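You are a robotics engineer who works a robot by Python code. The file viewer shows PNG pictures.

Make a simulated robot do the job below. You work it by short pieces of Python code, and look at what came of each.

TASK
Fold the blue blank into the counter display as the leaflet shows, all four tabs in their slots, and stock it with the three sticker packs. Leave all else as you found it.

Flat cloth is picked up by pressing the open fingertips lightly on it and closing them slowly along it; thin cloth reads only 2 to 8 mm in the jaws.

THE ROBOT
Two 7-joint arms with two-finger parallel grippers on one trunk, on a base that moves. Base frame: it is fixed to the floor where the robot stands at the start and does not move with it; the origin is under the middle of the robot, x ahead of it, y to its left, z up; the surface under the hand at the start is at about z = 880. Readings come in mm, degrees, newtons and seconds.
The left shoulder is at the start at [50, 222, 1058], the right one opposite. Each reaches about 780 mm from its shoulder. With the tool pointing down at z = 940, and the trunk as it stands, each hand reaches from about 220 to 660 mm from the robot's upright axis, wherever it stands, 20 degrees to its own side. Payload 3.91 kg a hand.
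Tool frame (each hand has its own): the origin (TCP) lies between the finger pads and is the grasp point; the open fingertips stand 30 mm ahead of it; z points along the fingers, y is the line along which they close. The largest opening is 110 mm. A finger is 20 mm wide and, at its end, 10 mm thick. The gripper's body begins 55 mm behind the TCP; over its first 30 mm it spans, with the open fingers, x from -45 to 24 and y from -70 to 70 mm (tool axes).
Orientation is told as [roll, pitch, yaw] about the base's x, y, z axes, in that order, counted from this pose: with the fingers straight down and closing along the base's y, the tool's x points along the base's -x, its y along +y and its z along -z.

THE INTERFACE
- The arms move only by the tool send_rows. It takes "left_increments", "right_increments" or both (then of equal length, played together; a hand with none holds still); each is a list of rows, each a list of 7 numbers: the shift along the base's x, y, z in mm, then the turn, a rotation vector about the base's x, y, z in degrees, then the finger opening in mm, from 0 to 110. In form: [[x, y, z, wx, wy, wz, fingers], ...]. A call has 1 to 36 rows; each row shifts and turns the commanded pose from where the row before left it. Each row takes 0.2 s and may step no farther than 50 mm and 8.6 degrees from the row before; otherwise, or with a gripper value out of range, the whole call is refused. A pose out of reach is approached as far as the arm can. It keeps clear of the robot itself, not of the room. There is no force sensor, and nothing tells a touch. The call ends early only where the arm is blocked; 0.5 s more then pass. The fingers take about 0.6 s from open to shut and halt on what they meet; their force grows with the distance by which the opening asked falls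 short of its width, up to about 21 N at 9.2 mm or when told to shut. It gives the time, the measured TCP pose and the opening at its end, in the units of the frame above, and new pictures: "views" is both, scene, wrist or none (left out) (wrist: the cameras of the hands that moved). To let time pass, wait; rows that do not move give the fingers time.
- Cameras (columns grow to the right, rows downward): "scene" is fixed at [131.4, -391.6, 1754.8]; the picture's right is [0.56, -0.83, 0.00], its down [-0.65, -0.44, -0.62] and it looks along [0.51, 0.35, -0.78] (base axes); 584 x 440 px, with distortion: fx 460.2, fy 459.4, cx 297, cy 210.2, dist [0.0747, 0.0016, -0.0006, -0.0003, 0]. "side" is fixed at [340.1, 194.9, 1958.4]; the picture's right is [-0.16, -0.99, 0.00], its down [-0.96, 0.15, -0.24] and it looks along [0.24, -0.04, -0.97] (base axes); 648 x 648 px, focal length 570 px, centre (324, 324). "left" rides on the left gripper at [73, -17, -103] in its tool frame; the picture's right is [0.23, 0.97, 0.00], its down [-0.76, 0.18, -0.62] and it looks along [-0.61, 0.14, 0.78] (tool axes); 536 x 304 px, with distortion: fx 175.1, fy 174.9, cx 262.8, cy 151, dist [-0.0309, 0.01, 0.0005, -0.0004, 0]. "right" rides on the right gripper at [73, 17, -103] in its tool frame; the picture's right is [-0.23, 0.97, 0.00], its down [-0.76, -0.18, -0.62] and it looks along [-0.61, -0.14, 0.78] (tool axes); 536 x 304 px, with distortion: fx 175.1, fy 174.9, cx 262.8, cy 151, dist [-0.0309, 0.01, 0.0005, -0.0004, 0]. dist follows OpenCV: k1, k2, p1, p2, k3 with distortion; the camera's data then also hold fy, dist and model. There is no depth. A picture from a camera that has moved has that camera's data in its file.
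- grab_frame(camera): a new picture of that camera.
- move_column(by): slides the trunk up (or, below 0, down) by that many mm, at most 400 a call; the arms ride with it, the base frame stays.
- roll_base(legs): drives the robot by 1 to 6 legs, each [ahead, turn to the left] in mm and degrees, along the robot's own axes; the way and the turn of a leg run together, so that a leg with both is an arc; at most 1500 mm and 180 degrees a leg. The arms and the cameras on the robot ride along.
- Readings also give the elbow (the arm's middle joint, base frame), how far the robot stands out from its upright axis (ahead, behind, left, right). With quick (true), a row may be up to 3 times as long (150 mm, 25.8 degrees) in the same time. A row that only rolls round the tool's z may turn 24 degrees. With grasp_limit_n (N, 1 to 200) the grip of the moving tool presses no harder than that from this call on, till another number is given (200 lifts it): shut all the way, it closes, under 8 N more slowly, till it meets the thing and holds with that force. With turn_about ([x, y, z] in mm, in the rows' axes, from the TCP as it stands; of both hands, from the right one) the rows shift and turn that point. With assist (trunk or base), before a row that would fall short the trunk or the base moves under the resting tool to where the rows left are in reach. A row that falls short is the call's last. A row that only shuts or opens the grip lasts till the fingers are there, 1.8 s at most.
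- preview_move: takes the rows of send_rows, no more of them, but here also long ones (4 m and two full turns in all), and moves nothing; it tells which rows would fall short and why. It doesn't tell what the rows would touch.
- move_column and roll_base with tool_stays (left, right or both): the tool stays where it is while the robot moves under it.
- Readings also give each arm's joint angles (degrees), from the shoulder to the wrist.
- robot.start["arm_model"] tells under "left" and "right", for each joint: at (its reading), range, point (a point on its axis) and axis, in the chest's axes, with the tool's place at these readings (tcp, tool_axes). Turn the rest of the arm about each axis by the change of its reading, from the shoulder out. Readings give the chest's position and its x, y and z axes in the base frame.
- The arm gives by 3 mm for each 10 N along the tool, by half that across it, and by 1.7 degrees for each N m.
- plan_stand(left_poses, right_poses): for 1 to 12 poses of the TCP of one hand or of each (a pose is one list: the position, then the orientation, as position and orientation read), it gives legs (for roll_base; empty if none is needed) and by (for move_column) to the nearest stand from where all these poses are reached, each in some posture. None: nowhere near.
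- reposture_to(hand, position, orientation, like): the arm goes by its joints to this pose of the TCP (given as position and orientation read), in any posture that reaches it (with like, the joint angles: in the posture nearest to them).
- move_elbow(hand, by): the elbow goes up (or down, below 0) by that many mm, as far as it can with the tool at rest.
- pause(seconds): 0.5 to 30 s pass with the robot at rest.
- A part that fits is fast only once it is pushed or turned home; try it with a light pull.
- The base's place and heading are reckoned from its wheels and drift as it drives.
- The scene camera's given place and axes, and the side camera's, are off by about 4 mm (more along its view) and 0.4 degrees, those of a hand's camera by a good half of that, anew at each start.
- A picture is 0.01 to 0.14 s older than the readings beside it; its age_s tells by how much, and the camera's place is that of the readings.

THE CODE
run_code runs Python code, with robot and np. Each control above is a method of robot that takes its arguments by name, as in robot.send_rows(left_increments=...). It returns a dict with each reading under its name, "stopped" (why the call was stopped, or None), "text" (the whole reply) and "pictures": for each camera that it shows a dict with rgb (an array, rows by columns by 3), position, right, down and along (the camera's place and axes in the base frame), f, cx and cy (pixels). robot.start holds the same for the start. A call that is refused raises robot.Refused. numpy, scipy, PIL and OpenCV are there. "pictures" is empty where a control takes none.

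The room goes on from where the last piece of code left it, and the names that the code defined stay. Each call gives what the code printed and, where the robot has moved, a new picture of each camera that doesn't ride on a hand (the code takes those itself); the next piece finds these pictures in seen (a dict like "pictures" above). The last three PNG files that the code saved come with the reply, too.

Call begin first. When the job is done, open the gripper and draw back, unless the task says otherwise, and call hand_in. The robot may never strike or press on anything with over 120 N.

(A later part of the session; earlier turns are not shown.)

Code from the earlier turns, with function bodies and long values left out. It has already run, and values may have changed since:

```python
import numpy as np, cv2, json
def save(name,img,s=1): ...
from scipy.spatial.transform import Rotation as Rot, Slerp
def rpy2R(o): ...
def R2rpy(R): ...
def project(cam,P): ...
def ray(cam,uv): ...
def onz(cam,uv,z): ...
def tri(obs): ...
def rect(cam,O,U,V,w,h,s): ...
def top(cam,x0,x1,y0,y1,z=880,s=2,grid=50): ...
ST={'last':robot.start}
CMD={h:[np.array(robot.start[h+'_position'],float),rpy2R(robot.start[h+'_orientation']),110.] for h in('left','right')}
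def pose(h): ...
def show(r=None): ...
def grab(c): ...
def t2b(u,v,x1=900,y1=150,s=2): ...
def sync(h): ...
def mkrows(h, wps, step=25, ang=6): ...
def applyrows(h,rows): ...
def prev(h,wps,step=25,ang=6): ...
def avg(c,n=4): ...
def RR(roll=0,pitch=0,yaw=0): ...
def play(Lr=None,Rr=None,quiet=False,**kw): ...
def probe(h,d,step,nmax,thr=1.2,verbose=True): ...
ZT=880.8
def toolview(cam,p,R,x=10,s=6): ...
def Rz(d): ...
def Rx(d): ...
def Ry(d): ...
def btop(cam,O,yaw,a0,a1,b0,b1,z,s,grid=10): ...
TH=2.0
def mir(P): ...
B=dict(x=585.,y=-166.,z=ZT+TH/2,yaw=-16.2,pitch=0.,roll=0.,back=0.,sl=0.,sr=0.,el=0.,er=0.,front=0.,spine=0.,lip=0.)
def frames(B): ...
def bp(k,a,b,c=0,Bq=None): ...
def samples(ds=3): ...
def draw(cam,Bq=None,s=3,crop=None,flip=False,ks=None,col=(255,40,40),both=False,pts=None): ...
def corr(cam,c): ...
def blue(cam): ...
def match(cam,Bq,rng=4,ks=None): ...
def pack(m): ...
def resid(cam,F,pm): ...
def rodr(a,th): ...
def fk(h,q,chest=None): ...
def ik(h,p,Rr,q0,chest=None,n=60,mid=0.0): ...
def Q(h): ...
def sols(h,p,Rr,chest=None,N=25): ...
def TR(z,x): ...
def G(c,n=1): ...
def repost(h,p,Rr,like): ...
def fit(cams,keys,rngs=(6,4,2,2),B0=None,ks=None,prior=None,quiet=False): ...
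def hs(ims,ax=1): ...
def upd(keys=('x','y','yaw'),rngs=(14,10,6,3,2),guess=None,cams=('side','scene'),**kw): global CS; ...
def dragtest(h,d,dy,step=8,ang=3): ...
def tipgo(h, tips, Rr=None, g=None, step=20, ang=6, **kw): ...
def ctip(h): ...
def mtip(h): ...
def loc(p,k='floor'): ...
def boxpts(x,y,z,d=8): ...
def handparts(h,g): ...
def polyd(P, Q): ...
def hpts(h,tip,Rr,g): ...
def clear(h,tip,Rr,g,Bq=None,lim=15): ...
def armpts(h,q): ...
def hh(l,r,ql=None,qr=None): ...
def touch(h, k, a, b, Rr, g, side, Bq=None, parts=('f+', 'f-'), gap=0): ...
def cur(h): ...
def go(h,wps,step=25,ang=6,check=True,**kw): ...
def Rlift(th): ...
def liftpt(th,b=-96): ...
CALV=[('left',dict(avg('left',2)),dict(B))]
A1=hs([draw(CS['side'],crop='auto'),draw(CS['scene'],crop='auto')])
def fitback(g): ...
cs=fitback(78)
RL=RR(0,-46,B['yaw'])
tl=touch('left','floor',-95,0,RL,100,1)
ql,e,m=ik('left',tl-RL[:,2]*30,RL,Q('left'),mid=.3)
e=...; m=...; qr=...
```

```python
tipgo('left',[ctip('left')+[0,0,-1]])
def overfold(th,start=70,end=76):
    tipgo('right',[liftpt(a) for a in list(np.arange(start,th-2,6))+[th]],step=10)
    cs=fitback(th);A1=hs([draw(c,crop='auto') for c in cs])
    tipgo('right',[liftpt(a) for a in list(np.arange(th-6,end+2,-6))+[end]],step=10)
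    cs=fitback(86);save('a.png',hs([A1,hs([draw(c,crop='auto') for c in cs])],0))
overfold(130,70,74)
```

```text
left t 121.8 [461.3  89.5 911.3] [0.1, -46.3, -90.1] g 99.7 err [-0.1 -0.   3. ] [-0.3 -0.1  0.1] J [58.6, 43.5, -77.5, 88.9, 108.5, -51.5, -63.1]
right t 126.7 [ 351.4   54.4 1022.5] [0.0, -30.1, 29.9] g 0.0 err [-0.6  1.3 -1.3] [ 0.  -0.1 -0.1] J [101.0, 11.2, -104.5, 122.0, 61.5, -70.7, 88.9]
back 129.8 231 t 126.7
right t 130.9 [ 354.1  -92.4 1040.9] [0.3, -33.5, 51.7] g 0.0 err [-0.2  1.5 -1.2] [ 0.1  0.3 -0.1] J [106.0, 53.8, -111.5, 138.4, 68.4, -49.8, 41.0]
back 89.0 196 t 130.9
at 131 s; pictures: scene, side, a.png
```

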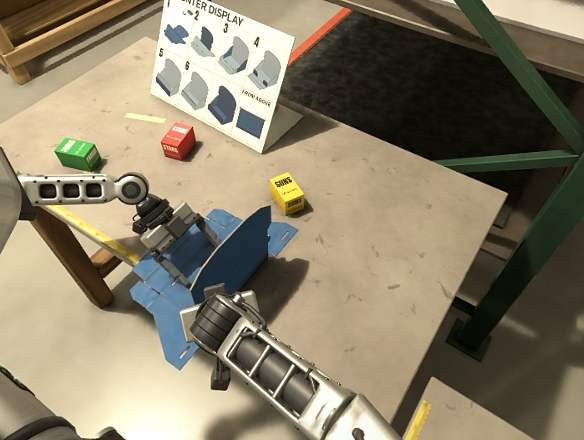

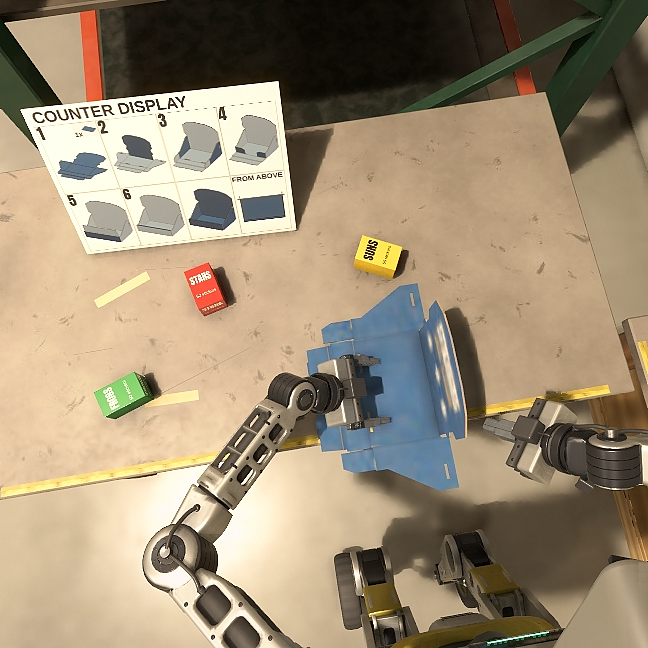

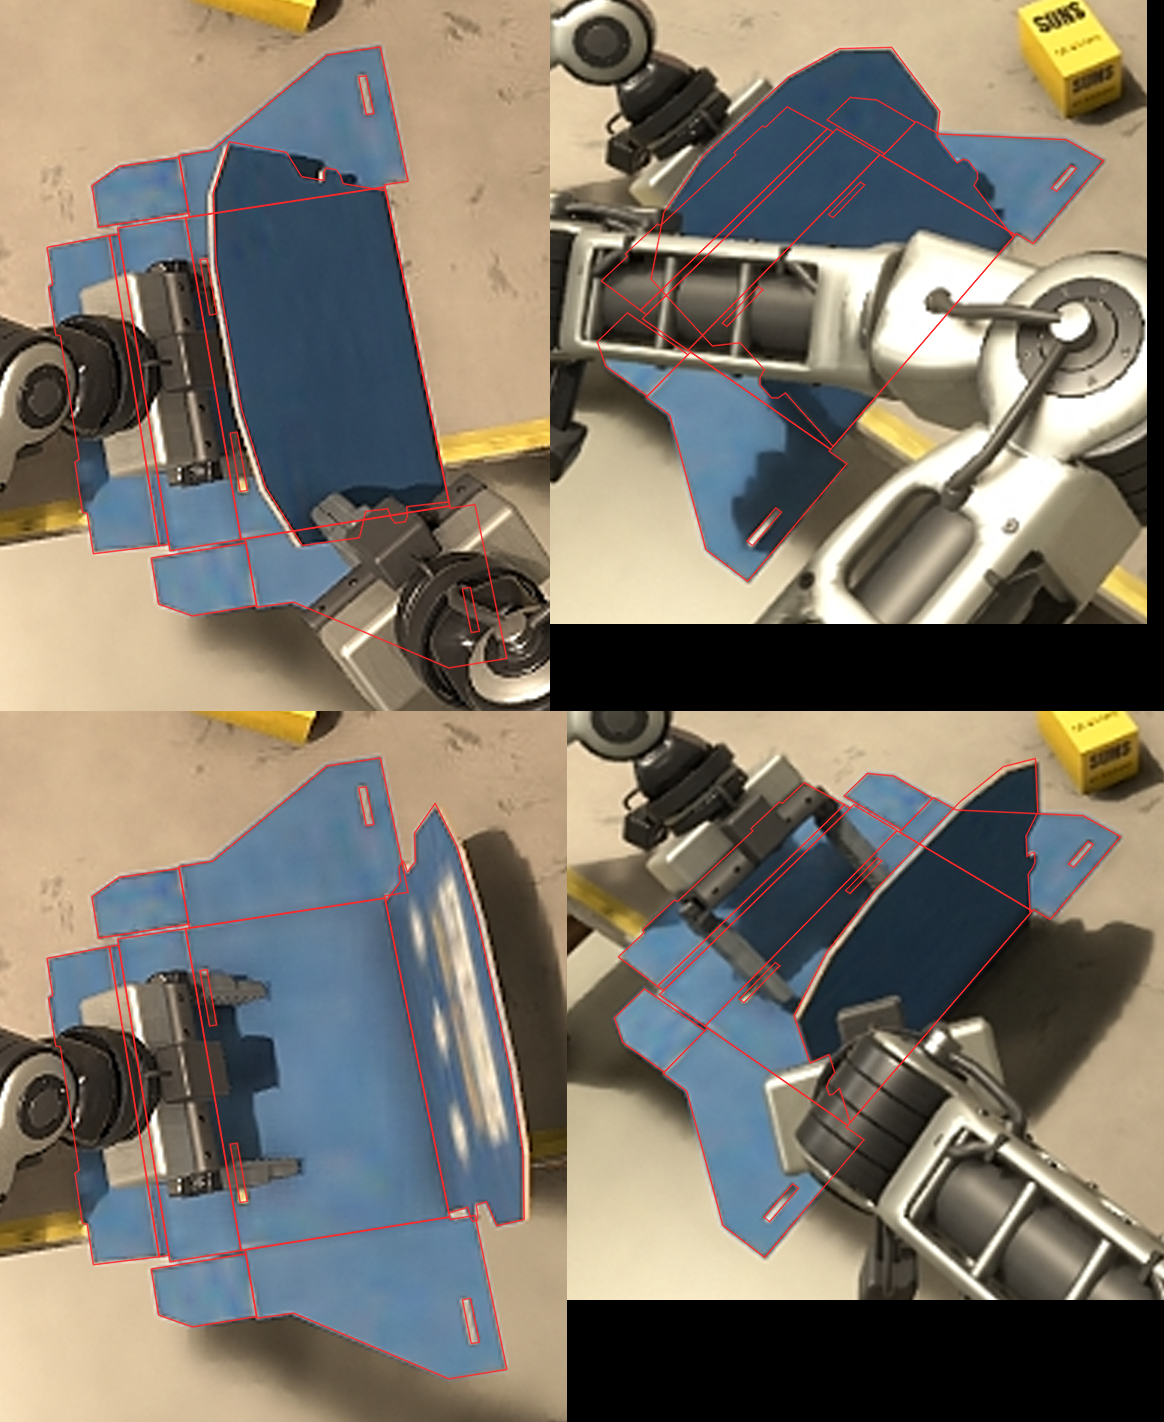

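```python
def Rsr(th): return RR(0,np.interp(th,[0,45,90],[-55,-48,-42]),np.interp(th,[0,45,90],[72,58,40]))
def srpt(th):
    Rr=Rsr(th);return (touch('right','sr',np.interp(th,[0,45,90],[-4,-12,-20]),-170,Rr,0,-1,{**B,'sr':th}),Rr,0)
qr=Q('right')
for th in(0,15,30,45,60,75,85,90,93):
    Bq={**B,'sr':th};t,Rr,_=srpt(th)
    qr,e,m=ik('right',t-Rr[:,2]*30,Rr,qr,mid=.2)
    print(th,np.round(t),clear('right',t,Rr,0,Bq,lim=25),np.round(qr),round(e,1),round(m),'hh',hh(cur('left'),(t,Rr,0),Q('left'),qr))
t0,R0_,_=srpt(0)
way=[([335,-110,960],RR(0,-35,65),0),(t0+[0,-60,25],R0_,0),(t0+[0,-45,-6],R0_,0),(t0+[0,0,-6],R0_,0)]
def pathcheck(h,way,Bq=None,n=6,lim=15,other=True):
    a=cur(h);q=Q(h);o='left' if h=='right' else 'right'
    for i,b in enumerate(way):
        sl=Slerp([0,1],Rot.from_matrix([a[1],b[1]]));worst={};mm=99;ee=0;hm=999
        for s in np.linspace(0,1,n+1)[1:]:
            Rr=sl(s).as_matrix();pa=np.array(a[0])-a[1][:,2]*30;pb=np.array(b[0])-b[1][:,2]*30;t=pa+(pb-pa)*s+Rr[:,2]*30;g=a[2]+(b[2]-a[2])*s
            for k,v in clear(h,t,Rr,g,Bq,lim).items():worst[k]=min(v,worst.get(k,99))
            q,e,m=ik(h,t-Rr[:,2]*30,Rr,q,mid=.1,n=30);mm=min(mm,m);ee=max(ee,e)
            if other:hm=min(hm,hh((t,Rr,g),cur(o),q,Q(o)) if h=='left' else hh(cur(o),(t,Rr,g),Q(o),q))
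        print(i,np.round(b[0]),worst,'ik',round(ee,1),'margin',round(mm),'hh',hm,np.round(q).astype(int).tolist());a=b
pathcheck('right',way)
```

```text
0 [291. -22. 851.] {'f+:sr': 0.8, 'f-:sr': 3.0} [  49.   55. -103.  125.   11.  -17.   35.] 0.0 19 hh 133
15 [286. -20. 872.] {'f+:sr': 0.5, 'f-:sr': 0.5} [ 39.  56. -91. 132.  15. -30.  30.] 0.0 12 hh 132
30 [286. -17. 891.] {'f+:sr': 3.9, 'f-:sr': 0.0} [ 34.  54. -83. 138.  16. -41.  31.] 0.0 6 hh 129
45 [293. -14. 912.] {'f+:sr': 9.7, 'f-:sr': 0.0} [ 33.  50. -78. 141.  18. -53.  34.] 0.0 3 hh 125
60 [310. -12. 932.] {'f+:sr': 8.5, 'f-:sr': 0.0} [ 35.  45. -74. 143.  20. -65.  38.] 0.0 1 hh 117
75 [327.  -9. 944.] {'f+:sr': 7.0, 'f-:back': 20.6, 'f-:sr': 0.0} [ 38.  40. -73. 142.  21. -74.  43.] 0.0 2 hh 110
85 [339.  -8. 948.] {'f+:back': 23.4, 'f+:sr': 6.7, 'f-:back': 13.4, 'f-:sr': 0.0, 'body:back': 15.2} [ 43.  37. -75. 140.  22. -78.  49.] 0.0 4 hh 104
90 [346.  -7. 950.] {'f+:back': 19.7, 'f+:sr': 6.5, 'f-:back': 9.9, 'f-:sr': 0.0, 'body:back': 9.4} [ 47.  36. -77. 139.  23. -79.  53.] 0.0 5 hh 100
93 [350.  -7. 950.] {'f+:back': 16.1, 'f+:sr': 6.4, 'f-:back': 6.4, 'f-:sr': 0.0, 'body:back': 7.4} [ 50.  37. -79. 138.  24. -78.  54.] 0.0 6 hh 98
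0 [ 335 -110  960] {} ik 0.0 margin 5 hh 178 [76, 68, -94, 139, 68, -48, 10]
1 [291. -82. 876.] {} ik 0.0 margin 5 hh 172 [43, 69, -93, 130, 52, -12, -8]
2 [291. -67. 845.] {} ik 0.0 margin 15 hh 166 [32, 64, -85, 124, 49, -14, -10]
3 [291. -22. 845.] {'f+:sr': 5.4, 'f-:sr': 7.8} ik 0.0 margin 19 hh 135 [23, 54, -74, 124, 40, -23, -4]
at 131 s; pictures: none, as the robot has not moved
```

```python
def Rsr(th): return RR(0,np.interp(th,[0,45,90],[-55,-44,-35]),np.interp(th,[0,45,90],[74,68,45]))
t0,R0_,_=srpt(0)
way=[([335,-110,960],RR(0,-35,65),0),(t0+[0,-60,25],R0_,0),(t0+[0,-45,-6],R0_,0),(t0+[0,0,-6],R0_,0)]
up=[srpt(th) for th in range(0,81,8)]
pathcheck('right',way+up,{**B,'sr':100},n=2)
tipgo('right',way,step=15)
tipgo('right',up,step=7)
upd(keys=('x','y','yaw','back','sr'),guess=dict(sr=80),rngs=(6,4,3,2))
w=G('right',2)
save('a.png',hs([draw(CS['side'],crop='auto'),draw(CS['scene'],crop='auto')]));save('w.png',hs([cv2.resize(w['rgb'],None,fx=2.5,fy=2.5,interpolation=cv2.INTER_CUBIC)[::-1,::-1][250:],draw(w,s=2.5,flip=True)[250:]],0))
```

```text
0 [ 335 -110  960] {} ik 0.0 margin 5 hh 184 [86, 67, -106, 139, 67, -44, 12]
1 [291. -82. 878.] {} ik 0.0 margin 8 hh 173 [58, 69, -108, 129, 52, -8, -5]
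2 [291. -67. 847.] {} ik 0.0 margin 17 hh 165 [45, 64, -98, 124, 47, -10, -5]
3 [291. -22. 847.] {} ik 0.0 margin 20 hh 134 [34, 55, -85, 124, 39, -20, 1]
4 [291. -22. 853.] {} ik 0.0 margin 19 hh 132 [33, 56, -83, 125, 40, -21, 0]
5 [287. -21. 862.] {} ik 0.0 margin 16 hh 132 [30, 55, -79, 128, 38, -27, 3]
6 [285. -20. 872.] {} ik 0.0 margin 13 hh 131 [29, 55, -76, 131, 36, -33, 5]
7 [284. -18. 881.] {} ik 0.0 margin 10 hh 131 [28, 54, -74, 134, 35, -39, 8]
8 [284. -17. 890.] {} ik 0.0 margin 8 hh 130 [29, 52, -72, 136, 34, -45, 10]
9 [286. -15. 901.] {} ik 0.0 margin 6 hh 128 [30, 51, -71, 138, 35, -51, 13]
10 [291. -14. 913.] {} ik 0.0 margin 5 hh 124 [32, 48, -69, 139, 35, -57, 16]
11 [301. -13. 925.] {} ik 0.0 margin 4 hh 119 [33, 45, -68, 140, 35, -64, 21]
12 [312. -11. 935.] {} ik 0.0 margin 4 hh 115 [36, 42, -67, 140, 34, -70, 26]
13 [324. -10. 942.] {} ik 0.0 margin 4 hh 110 [39, 39, -68, 139, 34, -75, 31]
14 [333.  -8. 946.] {'body:back': 8.4} ik 0.0 margin 5 hh 106 [43, 37, -69, 138, 34, -79, 37]
right t 135.1 [284.8 -45.3 863.3] [0.2, -54.8, 73.7] g 0.0 err [ 0.8  0.8 -0.9] [-0.2  0.2 -0.1] J [46.5, 54.4, -99.6, 123.2, 23.3, -16.0, 21.2]
right t 140.0 [318.5 -20.8 968.7] [0.5, -36.5, 49.4] g 0.0 err [-2.5  1.4 -1.5] [-0.1  0.6 -0.4] J [59.9, 39.3, -85.6, 138.0, 36.8, -71.6, 49.2]
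{'x': 458.5, 'y': -23.8, 'yaw': -91.9, 'back': 97.8, 'sr': 72.7} [(283, 0.55), (299, 0.85)]
at 140 s; pictures: scene, side, a.png, w.png
```

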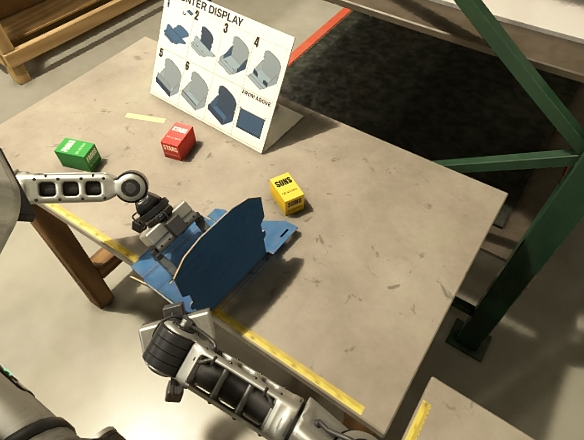

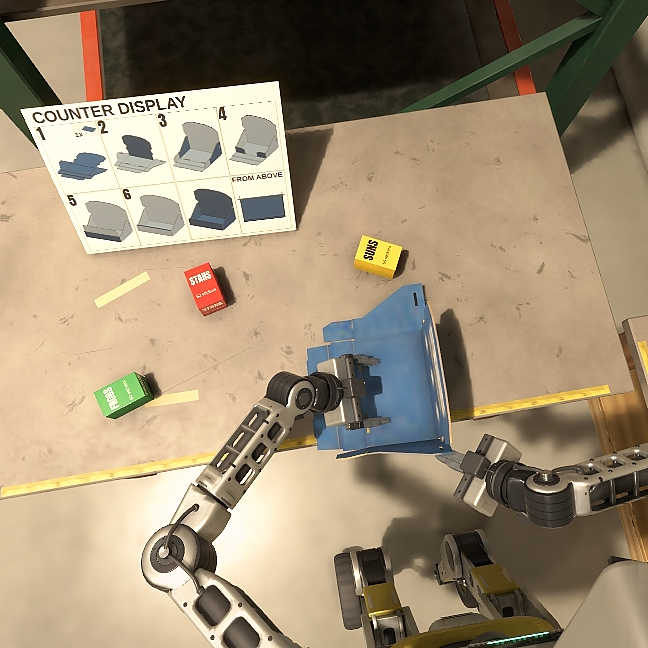

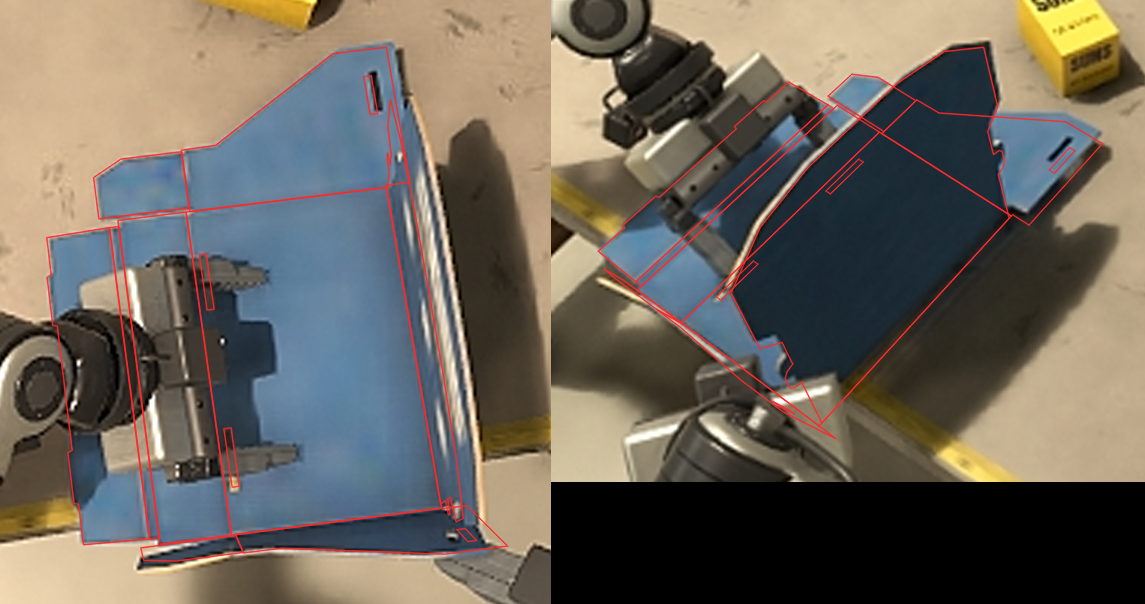

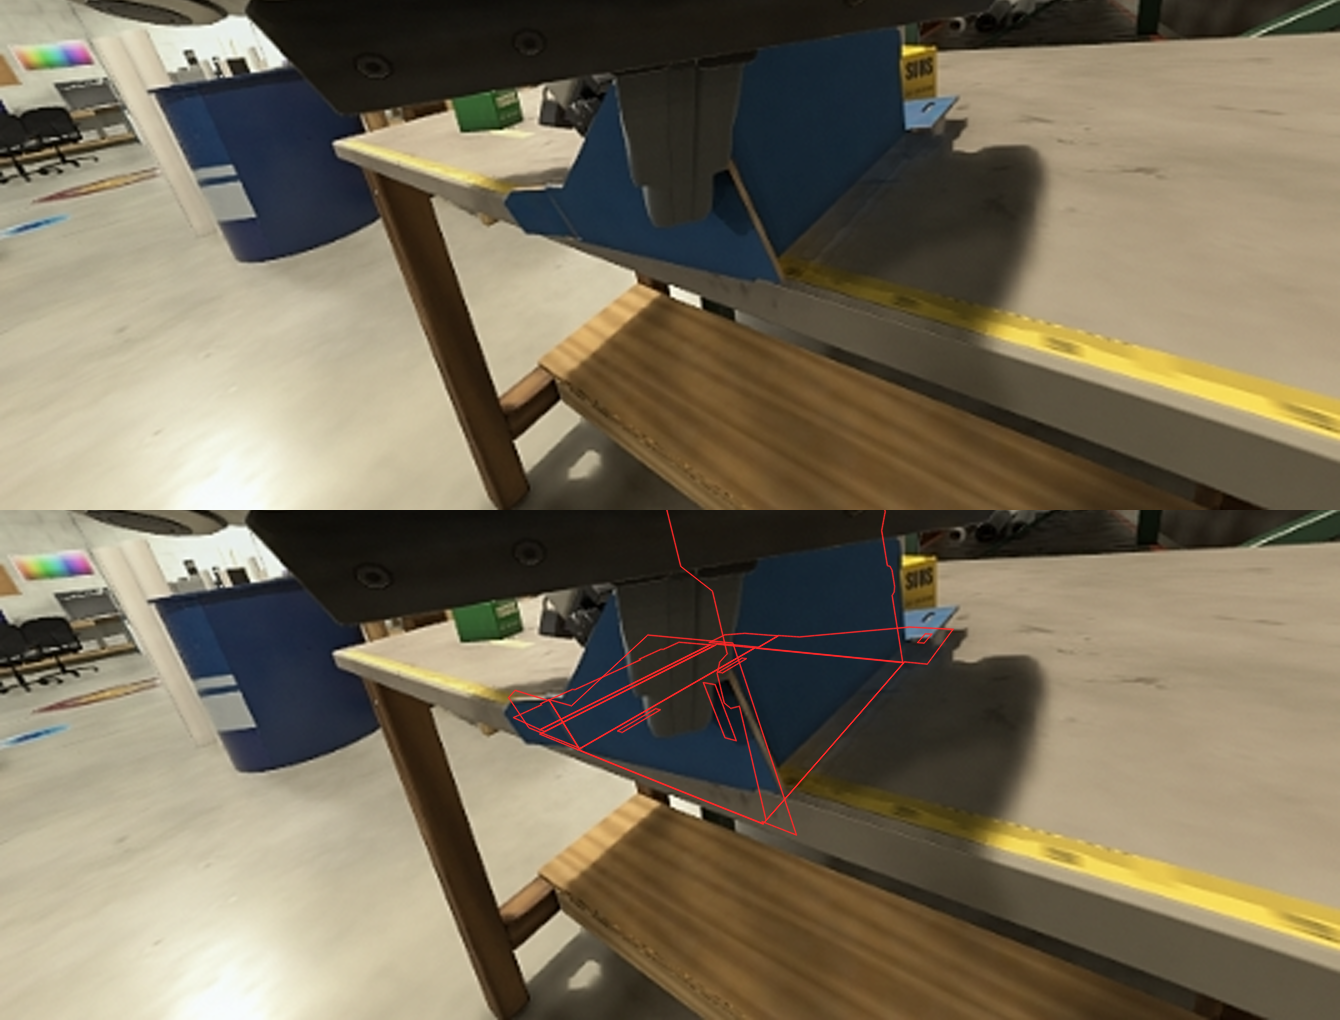

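```python
upd(keys=('x','y','z','yaw','pitch','roll','back','sr','front'),guess=dict(sr=76,back=90,pitch=-6,z=895,front=-6,x=461,y=-26,yaw=-91),rngs=(6,4,3,2,2))
A1=hs([draw(CS['side'],crop='auto'),draw(CS['scene'],crop='auto')]);show()
print(np.round(loc(mtip('right'),'sr'),1),np.round(loc(mtip('left')),1))
tipgo('right',up[::-1][1:-2],step=7)
upd(keys=('x','y','z','yaw','pitch','roll','back','sr','front'),guess=dict(sr=42,back=90,pitch=0,roll=0,z=ZT+1,front=0,x=461,y=-26,yaw=-91),rngs=(10,6,4,3,2,2))
save('a.png',hs([A1,hs([draw(CS['side'],crop='auto'),draw(CS['scene'],crop='auto')])],0))
```

```text
{'x': 456.6, 'y': -21.8, 'z': 895.2, 'yaw': -92.9, 'pitch': -6.4, 'roll': 0.8, 'back': 88.3, 'sr': 76.7, 'front': -13.3} [(310, 0.76), (411, 0.33)]
t 140.0 stopped None
  left [460.8, 90.1, 914.7] [-0.1, -46.5, -90.3] 99.7 J [59.3, 43.6, -78.1, 88.4, 109.9, -52.0, -64.1] elb [249.8, 412.0, 1105.3]
  right [318.5, -20.8, 968.7] [0.5, -36.5, 49.4] 0.0 J [59.9, 39.3, -85.6, 138.0, 36.8, -71.6, 49.2] elb [261.2, -393.5, 1097.4]
[  -2.8 -158.   -12.1] [-89.8  -0.4   8.9]
right t 143.8 [277.8 -40.6 889.3] [0.2, -51.0, 71.6] g 0.0 err [-0.1  1.2 -1.4] [-0.   0.1 -0.1] J [47.3, 54.8, -96.4, 131.0, 24.7, -28.1, 23.9]
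{'x': 456.5, 'y': -23.8, 'z': 879.8, 'yaw': -92.6, 'pitch': 0.2, 'roll': 0.5, 'back': 86.9, 'sr': 44.3, 'front': 1.5} [(439, 0.16), (431, 0.18)]
at 144 s; pictures: scene, side, a.png
```

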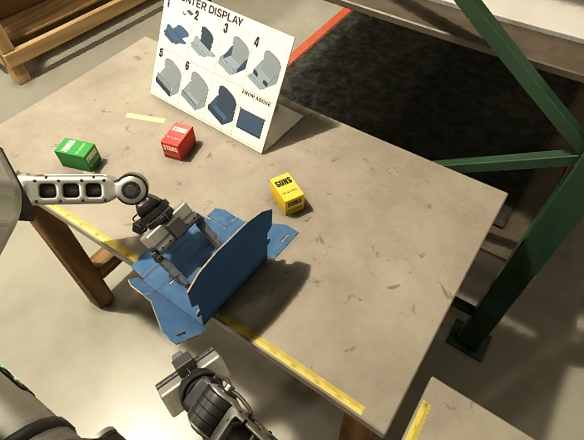

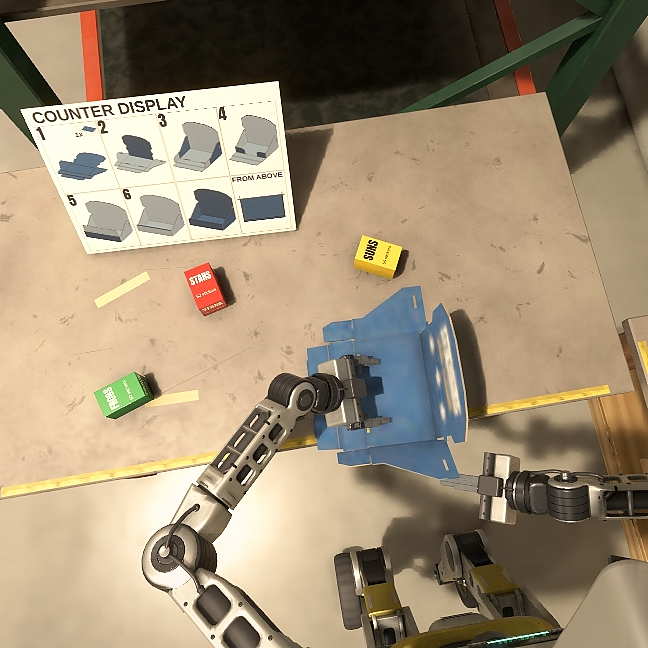

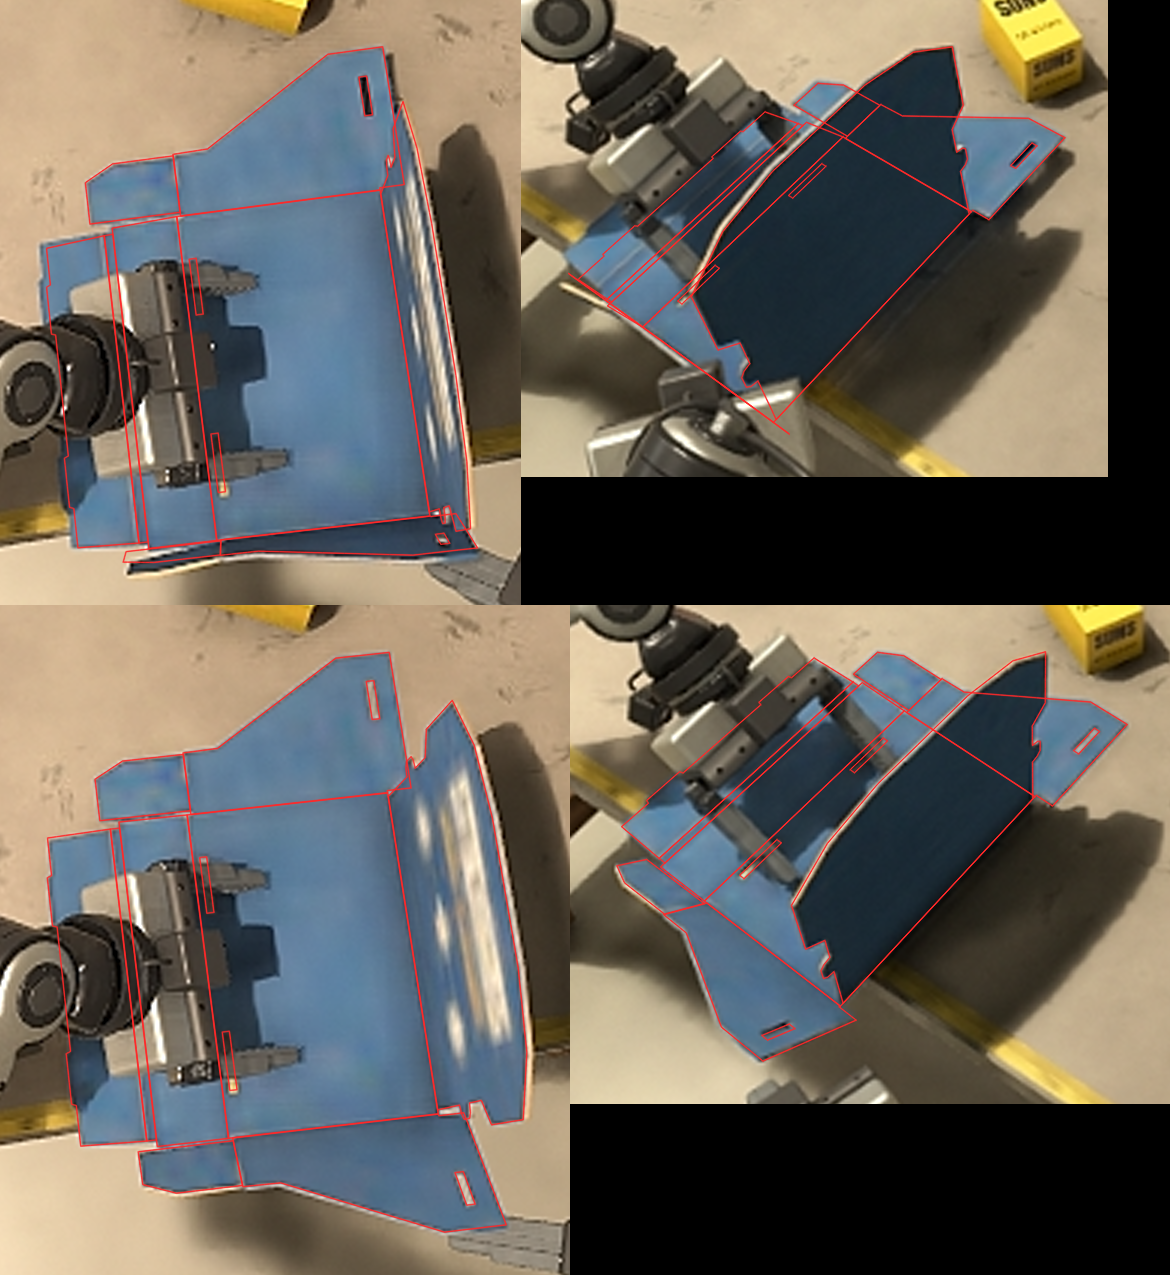

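```python
B.update(z=ZT+TH/2-.3,pitch=0,roll=0,front=0)
upd(keys=('x','y','yaw','back','sr'),rngs=(4,3,2,2))
RL=RR(0,-42,B['yaw']);tl=touch('left','floor',-42,-10,RL,100,1);print(tl,clear('left',tl,RL,100,lim=30))
tipgo('left',[ctip('left')+[0,0,14],(tl+[0,0,10],RL,100),(tl+[0,0,3],RL,100)],step=12)
probe('left',[0,0,-1],1.5,10,thr=3.5,verbose=False)
upd(keys=('x','y','yaw','back','sr'),rngs=(4,3,2,2));show()
way=[(ctip('right')+[0,-45,0],CMD['right'][1],0),([310,-85,920],RR(0,-45,65),60),([320,-70,975],RR(0,-40,60),100)]
pathcheck('right',way)
tipgo('right',way)
w=G('right',2)
save('w.png',hs([cv2.resize(w['rgb'],None,fx=2.5,fy=2.5,interpolation=cv2.INTER_CUBIC)[::-1,::-1][250:],draw(w,s=2.5,flip=True)[250:]],0))
```

```text
{'x': 456.2, 'y': -24.0, 'yaw': -92.6, 'back': 86.8, 'sr': 44.1} [(438, 0.16), (415, 0.21)]
[448.14751854  18.44701978 889.19130606] {'f+:floor': 0.0, 'f+:table': 1.7, 'f-:floor': 0.0, 'f-:table': 1.7, 'cam:lip': 29.1}
left t 145.9 [449.6  39.2 914.7] [0.0, -42.4, -92.6] g 99.7 err [0.5 0.7 0.2] [-0.4  0.   0. ] J [62.4, 36.9, -81.7, 90.8, 100.7, -51.3, -52.6]
{'x': 456.3, 'y': -24.1, 'yaw': -92.6, 'back': 86.7, 'sr': 44.2} [(419, 0.16), (482, 0.27)]
t 148.0 stopped None
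  left [449.3, 39.8, 910.9] [0.1, -42.2, -92.6] 99.5 J [63.5, 37.0, -83.7, 90.6, 101.7, -50.1, -53.0] elb [275.4, 383.1, 1106.0]
  right [277.7, -40.7, 889.3] [0.2, -50.8, 71.6] 0.0 J [47.4, 54.8, -96.4, 131.1, 24.7, -28.3, 23.9] elb [187.2, -456.2, 1086.4]
0 [285. -65. 872.] {} ik 0.0 margin 12 hh 100 [43, 65, -92, 132, 38, -21, 8]
1 [310 -85 920] {} ik 0.0 margin 4 hh 113 [45, 68, -80, 140, 46, -38, 12]
2 [320 -70 975] {} ik 8.7 margin 0 hh 121 [52, 61, -71, 144, 53, -59, 24]
right hand would fall short: row 10 (row 10: joint 4 at its end (1 is at the shoulder); short by 13.0 mm and 2.0 degrees; the last pose is in reach with the trunk moved by -200.0 mm; with assist the robot looks for a place from which the rows are in reach)
Traceback (most recent call last):
  File "code40", line 10, in <module>
    tipgo('right',way)
    ~~~~~^^^^^^^^^^^^^
  File "code23", line 10, in tipgo
    return go(h,w,step=step,ang=ang,**kw)
  File "code30", line 14, in go
    if 'every row is in reach' not in tx: print(tx);raise RuntimeError('preview')
                                                    ^^^^^^^^^^^^^^^^^^^^^^^^^^^^^
RuntimeError: preview
at 148 s; pictures: scene, side
```

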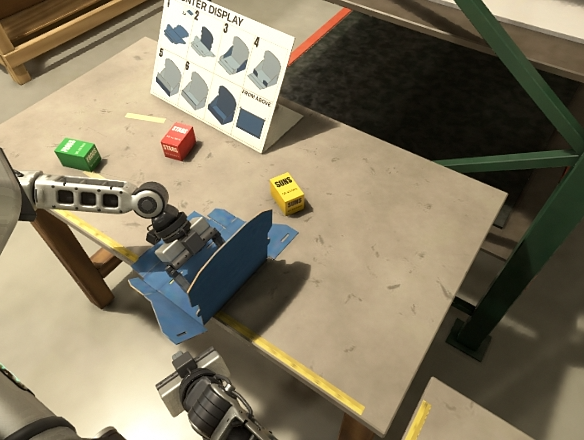

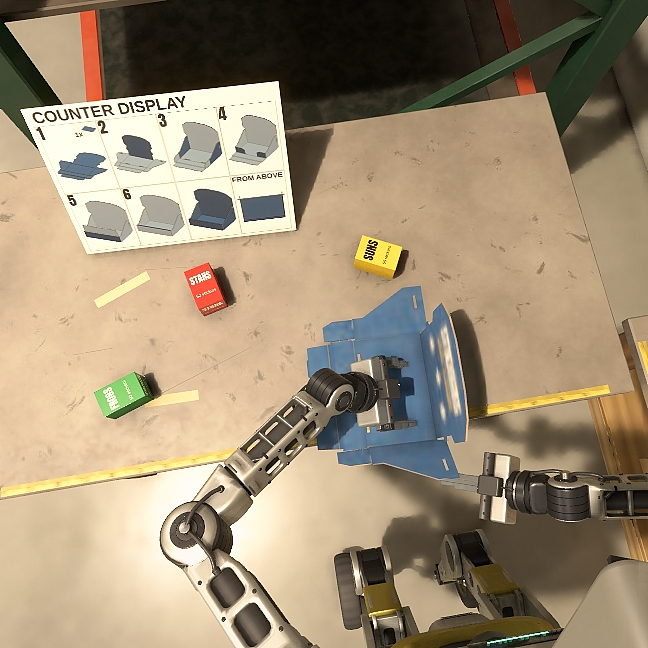

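```python
def wait(s): ST['last']=robot.pause(seconds=s)
def wv(c,s=2.5,cut=100,Bq=None,ks=None):
    return hs([cv2.resize(c['rgb'],None,fx=s,fy=s,interpolation=cv2.INTER_CUBIC)[::-1,::-1][int(cut*s):],draw(c,Bq,s=s,flip=True,ks=ks)[int(cut*s):]],0)
way=[(ctip('right')+[0,-45,0],CMD['right'][1],0),([310,-85,920],RR(0,-42,65),60),([335,-90,955],RR(0,-38,60),100)]
tipgo('right',way)
for i in range(3):
    upd(keys=('x','y','yaw','back','sr'),rngs=(3,2,2));wait(10)
w=G('right',2);CALV.append(('right',avg('right',2),dict(B)));CALV.append(('left',avg('left',2),dict(B)))
save('w.png',wv(w))
```

```text
right t 150.3 [ 324.7 -103.1  978.2] [0.0, -37.9, 60.2] g 99.9 err [-1.1  2.9 -0.4] [-0.1  0.   0.2] J [72.5, 63.7, -95.0, 140.5, 54.0, -47.5, 24.9]
{'x': 456.3, 'y': -24.1, 'yaw': -92.6, 'back': 86.7, 'sr': 44.2} [(419, 0.16), (480, 0.29)]
{'x': 456.4, 'y': -24.2, 'yaw': -92.6, 'back': 86.7, 'sr': 44.2} [(418, 0.16), (478, 0.28)]
{'x': 456.5, 'y': -24.3, 'yaw': -92.6, 'back': 86.7, 'sr': 44.2} [(420, 0.16), (480, 0.29)]
at 180 s; pictures: scene, side, w.png
```

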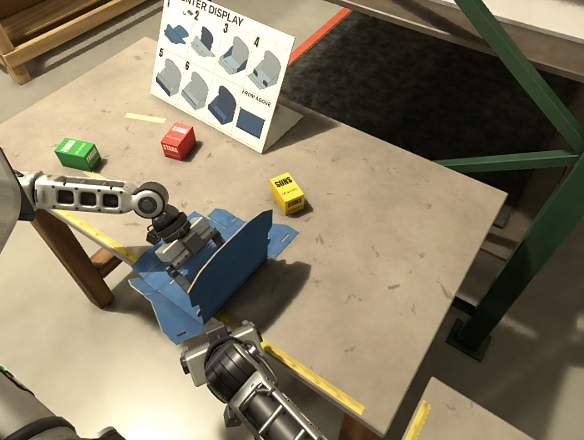

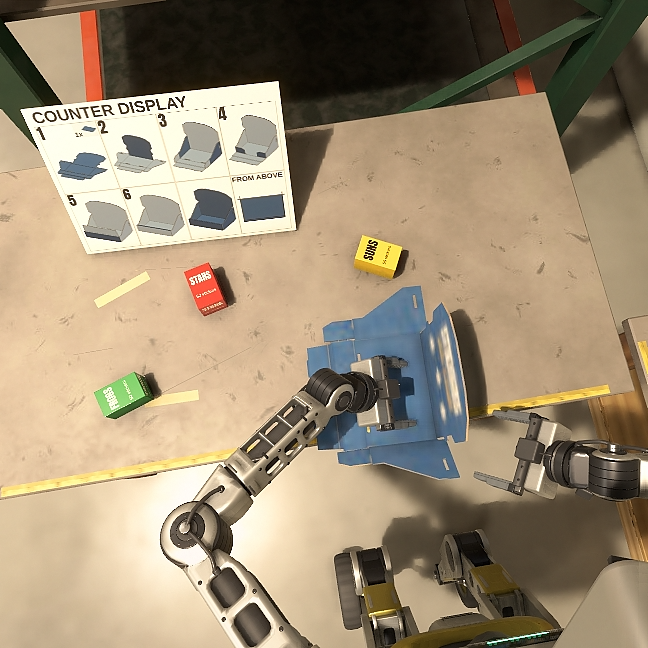

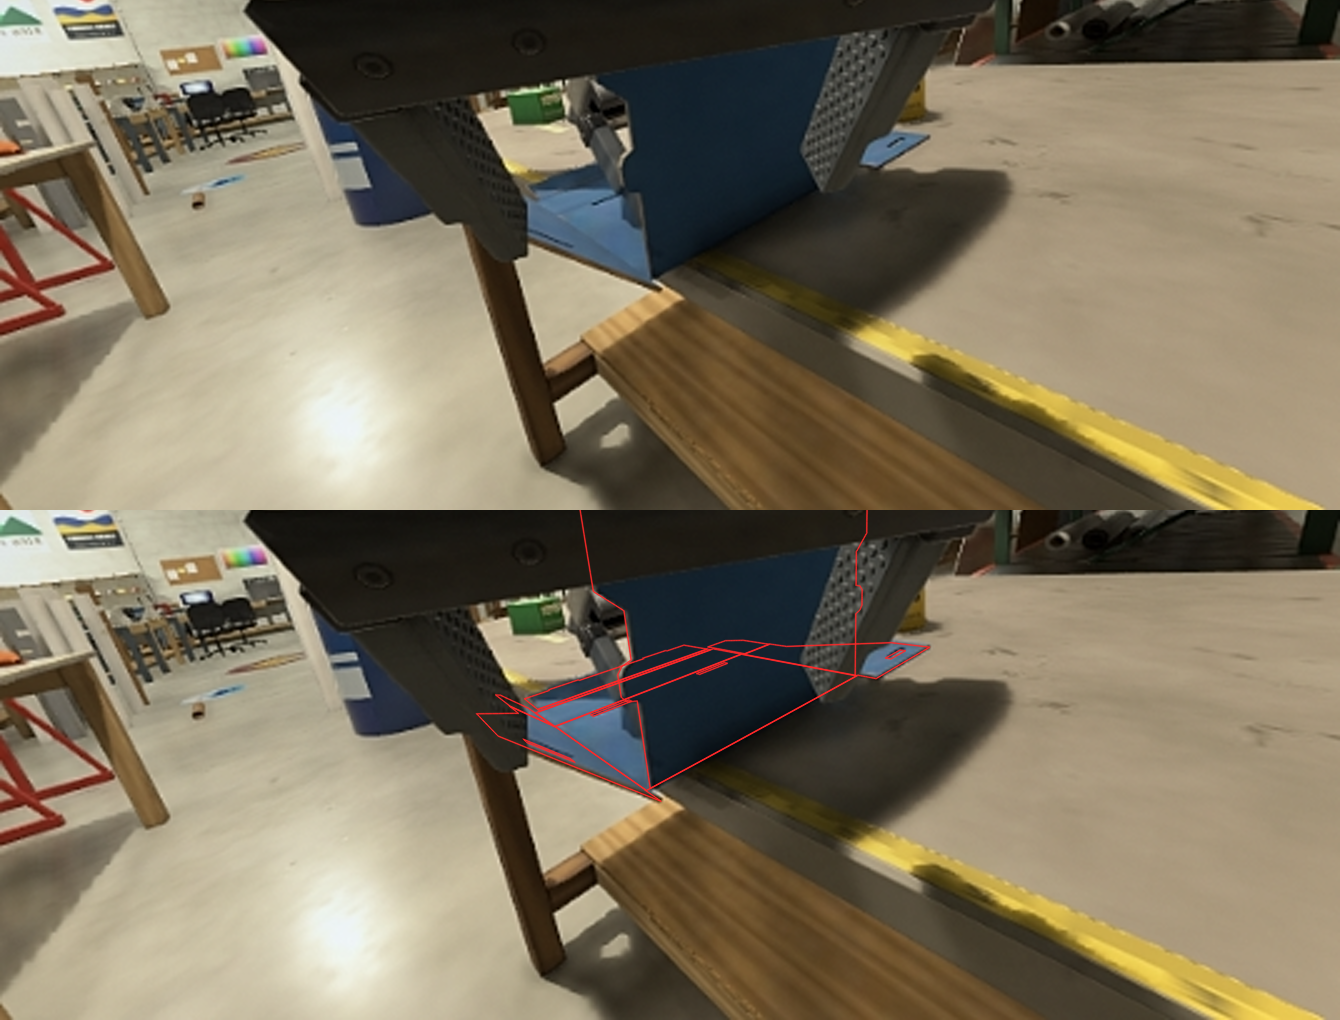

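```python
def hold(a,b=0,pitch=-42,g=100,thr=3.2,h='left',dyaw=0,lift=14):
    RL=RR(0,pitch,B['yaw']+dyaw);tl=touch(h,'floor',a,b,RL,g,1)
    tipgo(h,[ctip(h)+[0,0,lift],(tl+[0,0,10],RL,g),(tl+[0,0,3],RL,g)],step=12,quiet=True)
    probe(h,[0,0,-1],1.5,8,thr=thr,verbose=False);print(h,'holds',np.round(loc(mtip(h)),1),'press',np.round(pose(h)[0]-CMD[h][0],1))
hold(-95,0,-46)
upd(keys=('x','y','yaw','back','sr'),rngs=(3,2,2))
way=[([350,-110,1000],RR(0,-34,58),0),liftpt(78)]
pathcheck('right',way)
for th in(90,110,125,133):
    print(th,clear('right',*liftpt(th),{**B,'back':th},lim=25),{k:v for k,v in clear('left',*cur('left'),{**B,'back':th},lim=25).items() if 'back' in k})
```

```text
left holds [-94.9  -0.4   8.7] press [-0.3  0.   3.4]
{'x': 456.6, 'y': -24.4, 'yaw': -92.6, 'back': 86.7, 'sr': 44.1} [(444, 0.17), (414, 0.22)]
0 [ 350 -110 1000] {} ik 0.0 margin 3 hh 179 [74, 66, -82, 140, 71, -58, 19]
1 [ 359.  -64. 1020.] {} ik 0.0 margin 4 hh 166 [77, 51, -79, 139, 64, -70, 39]
90 {'f+:back': 0.0, 'f-:back': 6.7} {}
110 {'f+:back': 0.0, 'f-:back': 7.2} {}
125 {'f+:back': 0.0, 'f-:back': 6.8} {}
133 {'f+:back': 0.0, 'f-:back': 6.2} {'body:back': 24.5}
at 184 s; pictures: scene, side
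```

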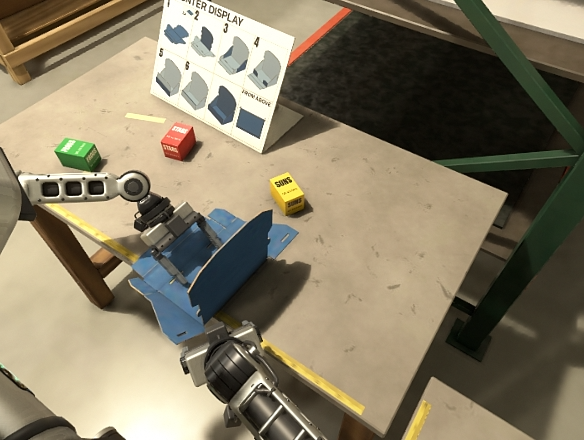

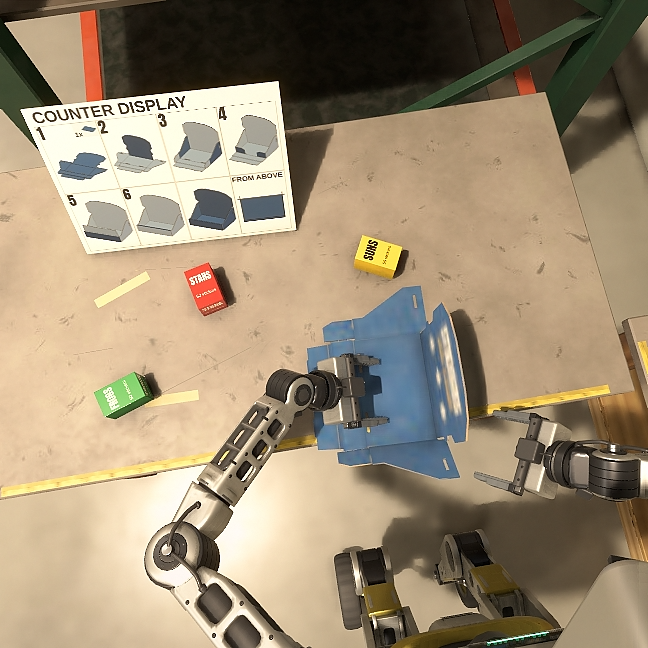

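```python
tipgo('right',way,step=15)
overfold(133,82,78)
for i in range(3):
    wait(4);upd(keys=('x','y','yaw','back','sr'),rngs=(3,2,2))
```

```text
right t 186.3 [ 349.3  -75.2 1045.2] [0.5, -33.2, 49.7] g 0.0 err [ 1.2  1.8 -0.2] [ 0.3  0.3 -0.2] J [85.0, 51.5, -88.5, 138.9, 64.8, -64.7, 42.3]
right t 190.4 [ 352.4   66.4 1017. ] [0.4, -29.8, 29.6] g 0.0 err [ 0.5  0.4 -1.4] [ 0.2  0.3 -0.2] J [85.1, 11.0, -93.4, 119.7, 54.1, -83.2, 81.5]
back 132.7 214 t 190.4
right t 194.4 [ 347.6  -75.8 1044.9] [0.0, -33.2, 50.2] g 0.0 err [-0.5  1.2 -0.5] [-0. -0.  0.] J [85.4, 51.4, -88.9, 139.2, 64.6, -64.8, 42.3]
back 94.9 100 t 194.4
{'x': 456.8, 'y': -24.4, 'yaw': -92.6, 'back': 94.9, 'sr': 43.6} [(331, 0.16), (374, 0.2)]
{'x': 456.8, 'y': -24.4, 'yaw': -92.6, 'back': 94.8, 'sr': 43.6} [(329, 0.17), (374, 0.19)]
{'x': 456.8, 'y': -24.4, 'yaw': -92.6, 'back': 94.8, 'sr': 43.6} [(328, 0.16), (372, 0.2)]
at 206 s; pictures: scene, side, a.png
```

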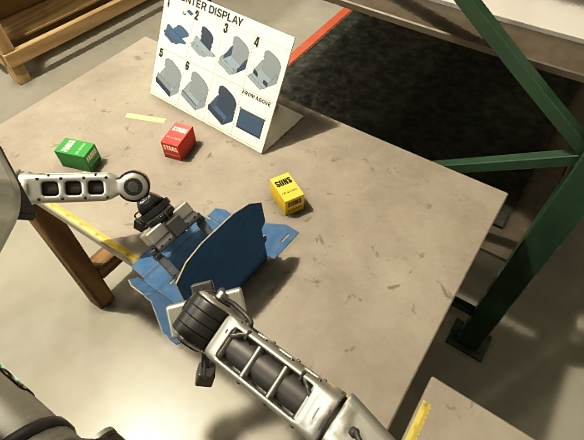

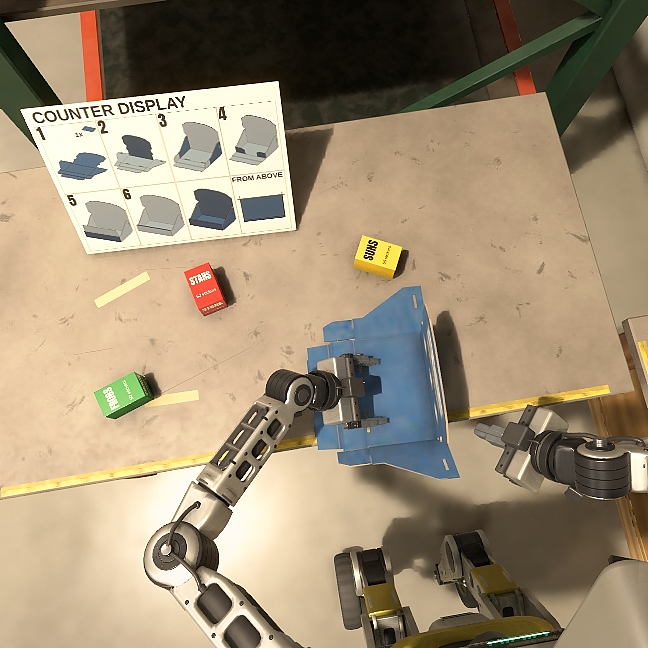

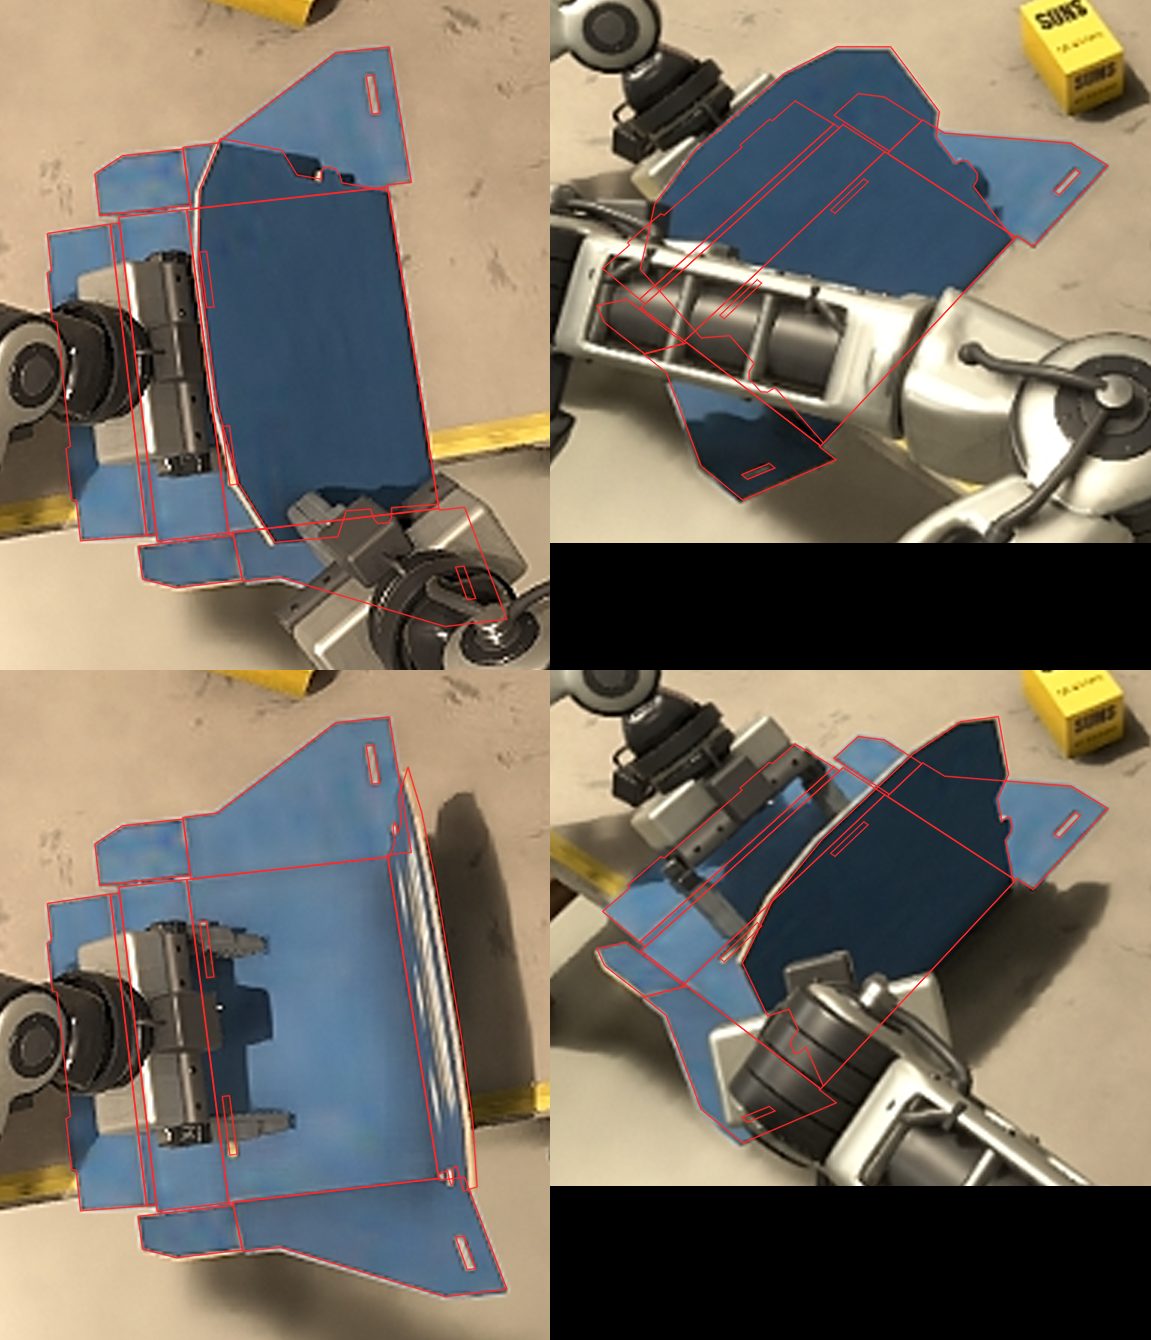

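```python
Rf=RR(0,-30,0)
def fork(th,part,g=70,a=150,b=-98): return (touch('right','back',a,b,Rf,g,1 if part=='f+' else -1,{**B,'back':th},parts=(part,)),Rf,g)
tc=bp('back',150,-98,Bq={**B,'back':93})
way=[(tc+[-45,-45,0],RR(0,-22,25),0),(tc+[-42,0,0],RR(0,-24,0),70),(tc,Rf,70)]
pathcheck('right',way)
for th in (85,75,65): print(th,np.round(fork(th,'f+')[0]),clear('right',*fork(th,'f+'),{**B,'back':th}))
tipgo('right',way,step=15)
def nudge(th,part='f+'):
    tipgo('right',[fork(th,part)],step=6,quiet=True);fitback(th)
    tipgo('right',[(tc,Rf,70)],step=6,quiet=True);wait(1);return fitback(92)
cs=nudge(82)
save('a.png',hs([draw(c,crop='auto',s=4) for c in cs]))
```

```text
0 [ 314.  -57. 1031.] {} ik 0.0 margin 2 hh 167 [98, 34, -92, 142, 74, -84, 84]
1 [ 317.  -12. 1031.] {} ik 0.0 margin 3 hh 112 [110, 13, -101, 132, 80, -84, 120]
2 [ 359.  -12. 1031.] {} ik 0.0 margin 12 hh 94 [111, 14, -105, 129, 72, -83, 117]
85 [ 357.  -66. 1028.] {'f+:back': 0.0}
75 [ 356.  -89. 1018.] {'f+:back': 0.0}
65 [ 355. -109. 1006.] {'f+:back': 0.0}
right t 209.6 [ 345.7  -12.1 1055.5] [0.3, -29.7, -0.3] g 70.0 err [ 1.4  0.  -1.8] [ 0.3  0.3 -0.2] J [94.5, 16.1, -91.5, 128.2, 65.6, -98.0, 111.0]
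back 83.4 159 t 212.1
back 83.1 131 t 215.8
at 216 s; pictures: scene, side, a.png
```

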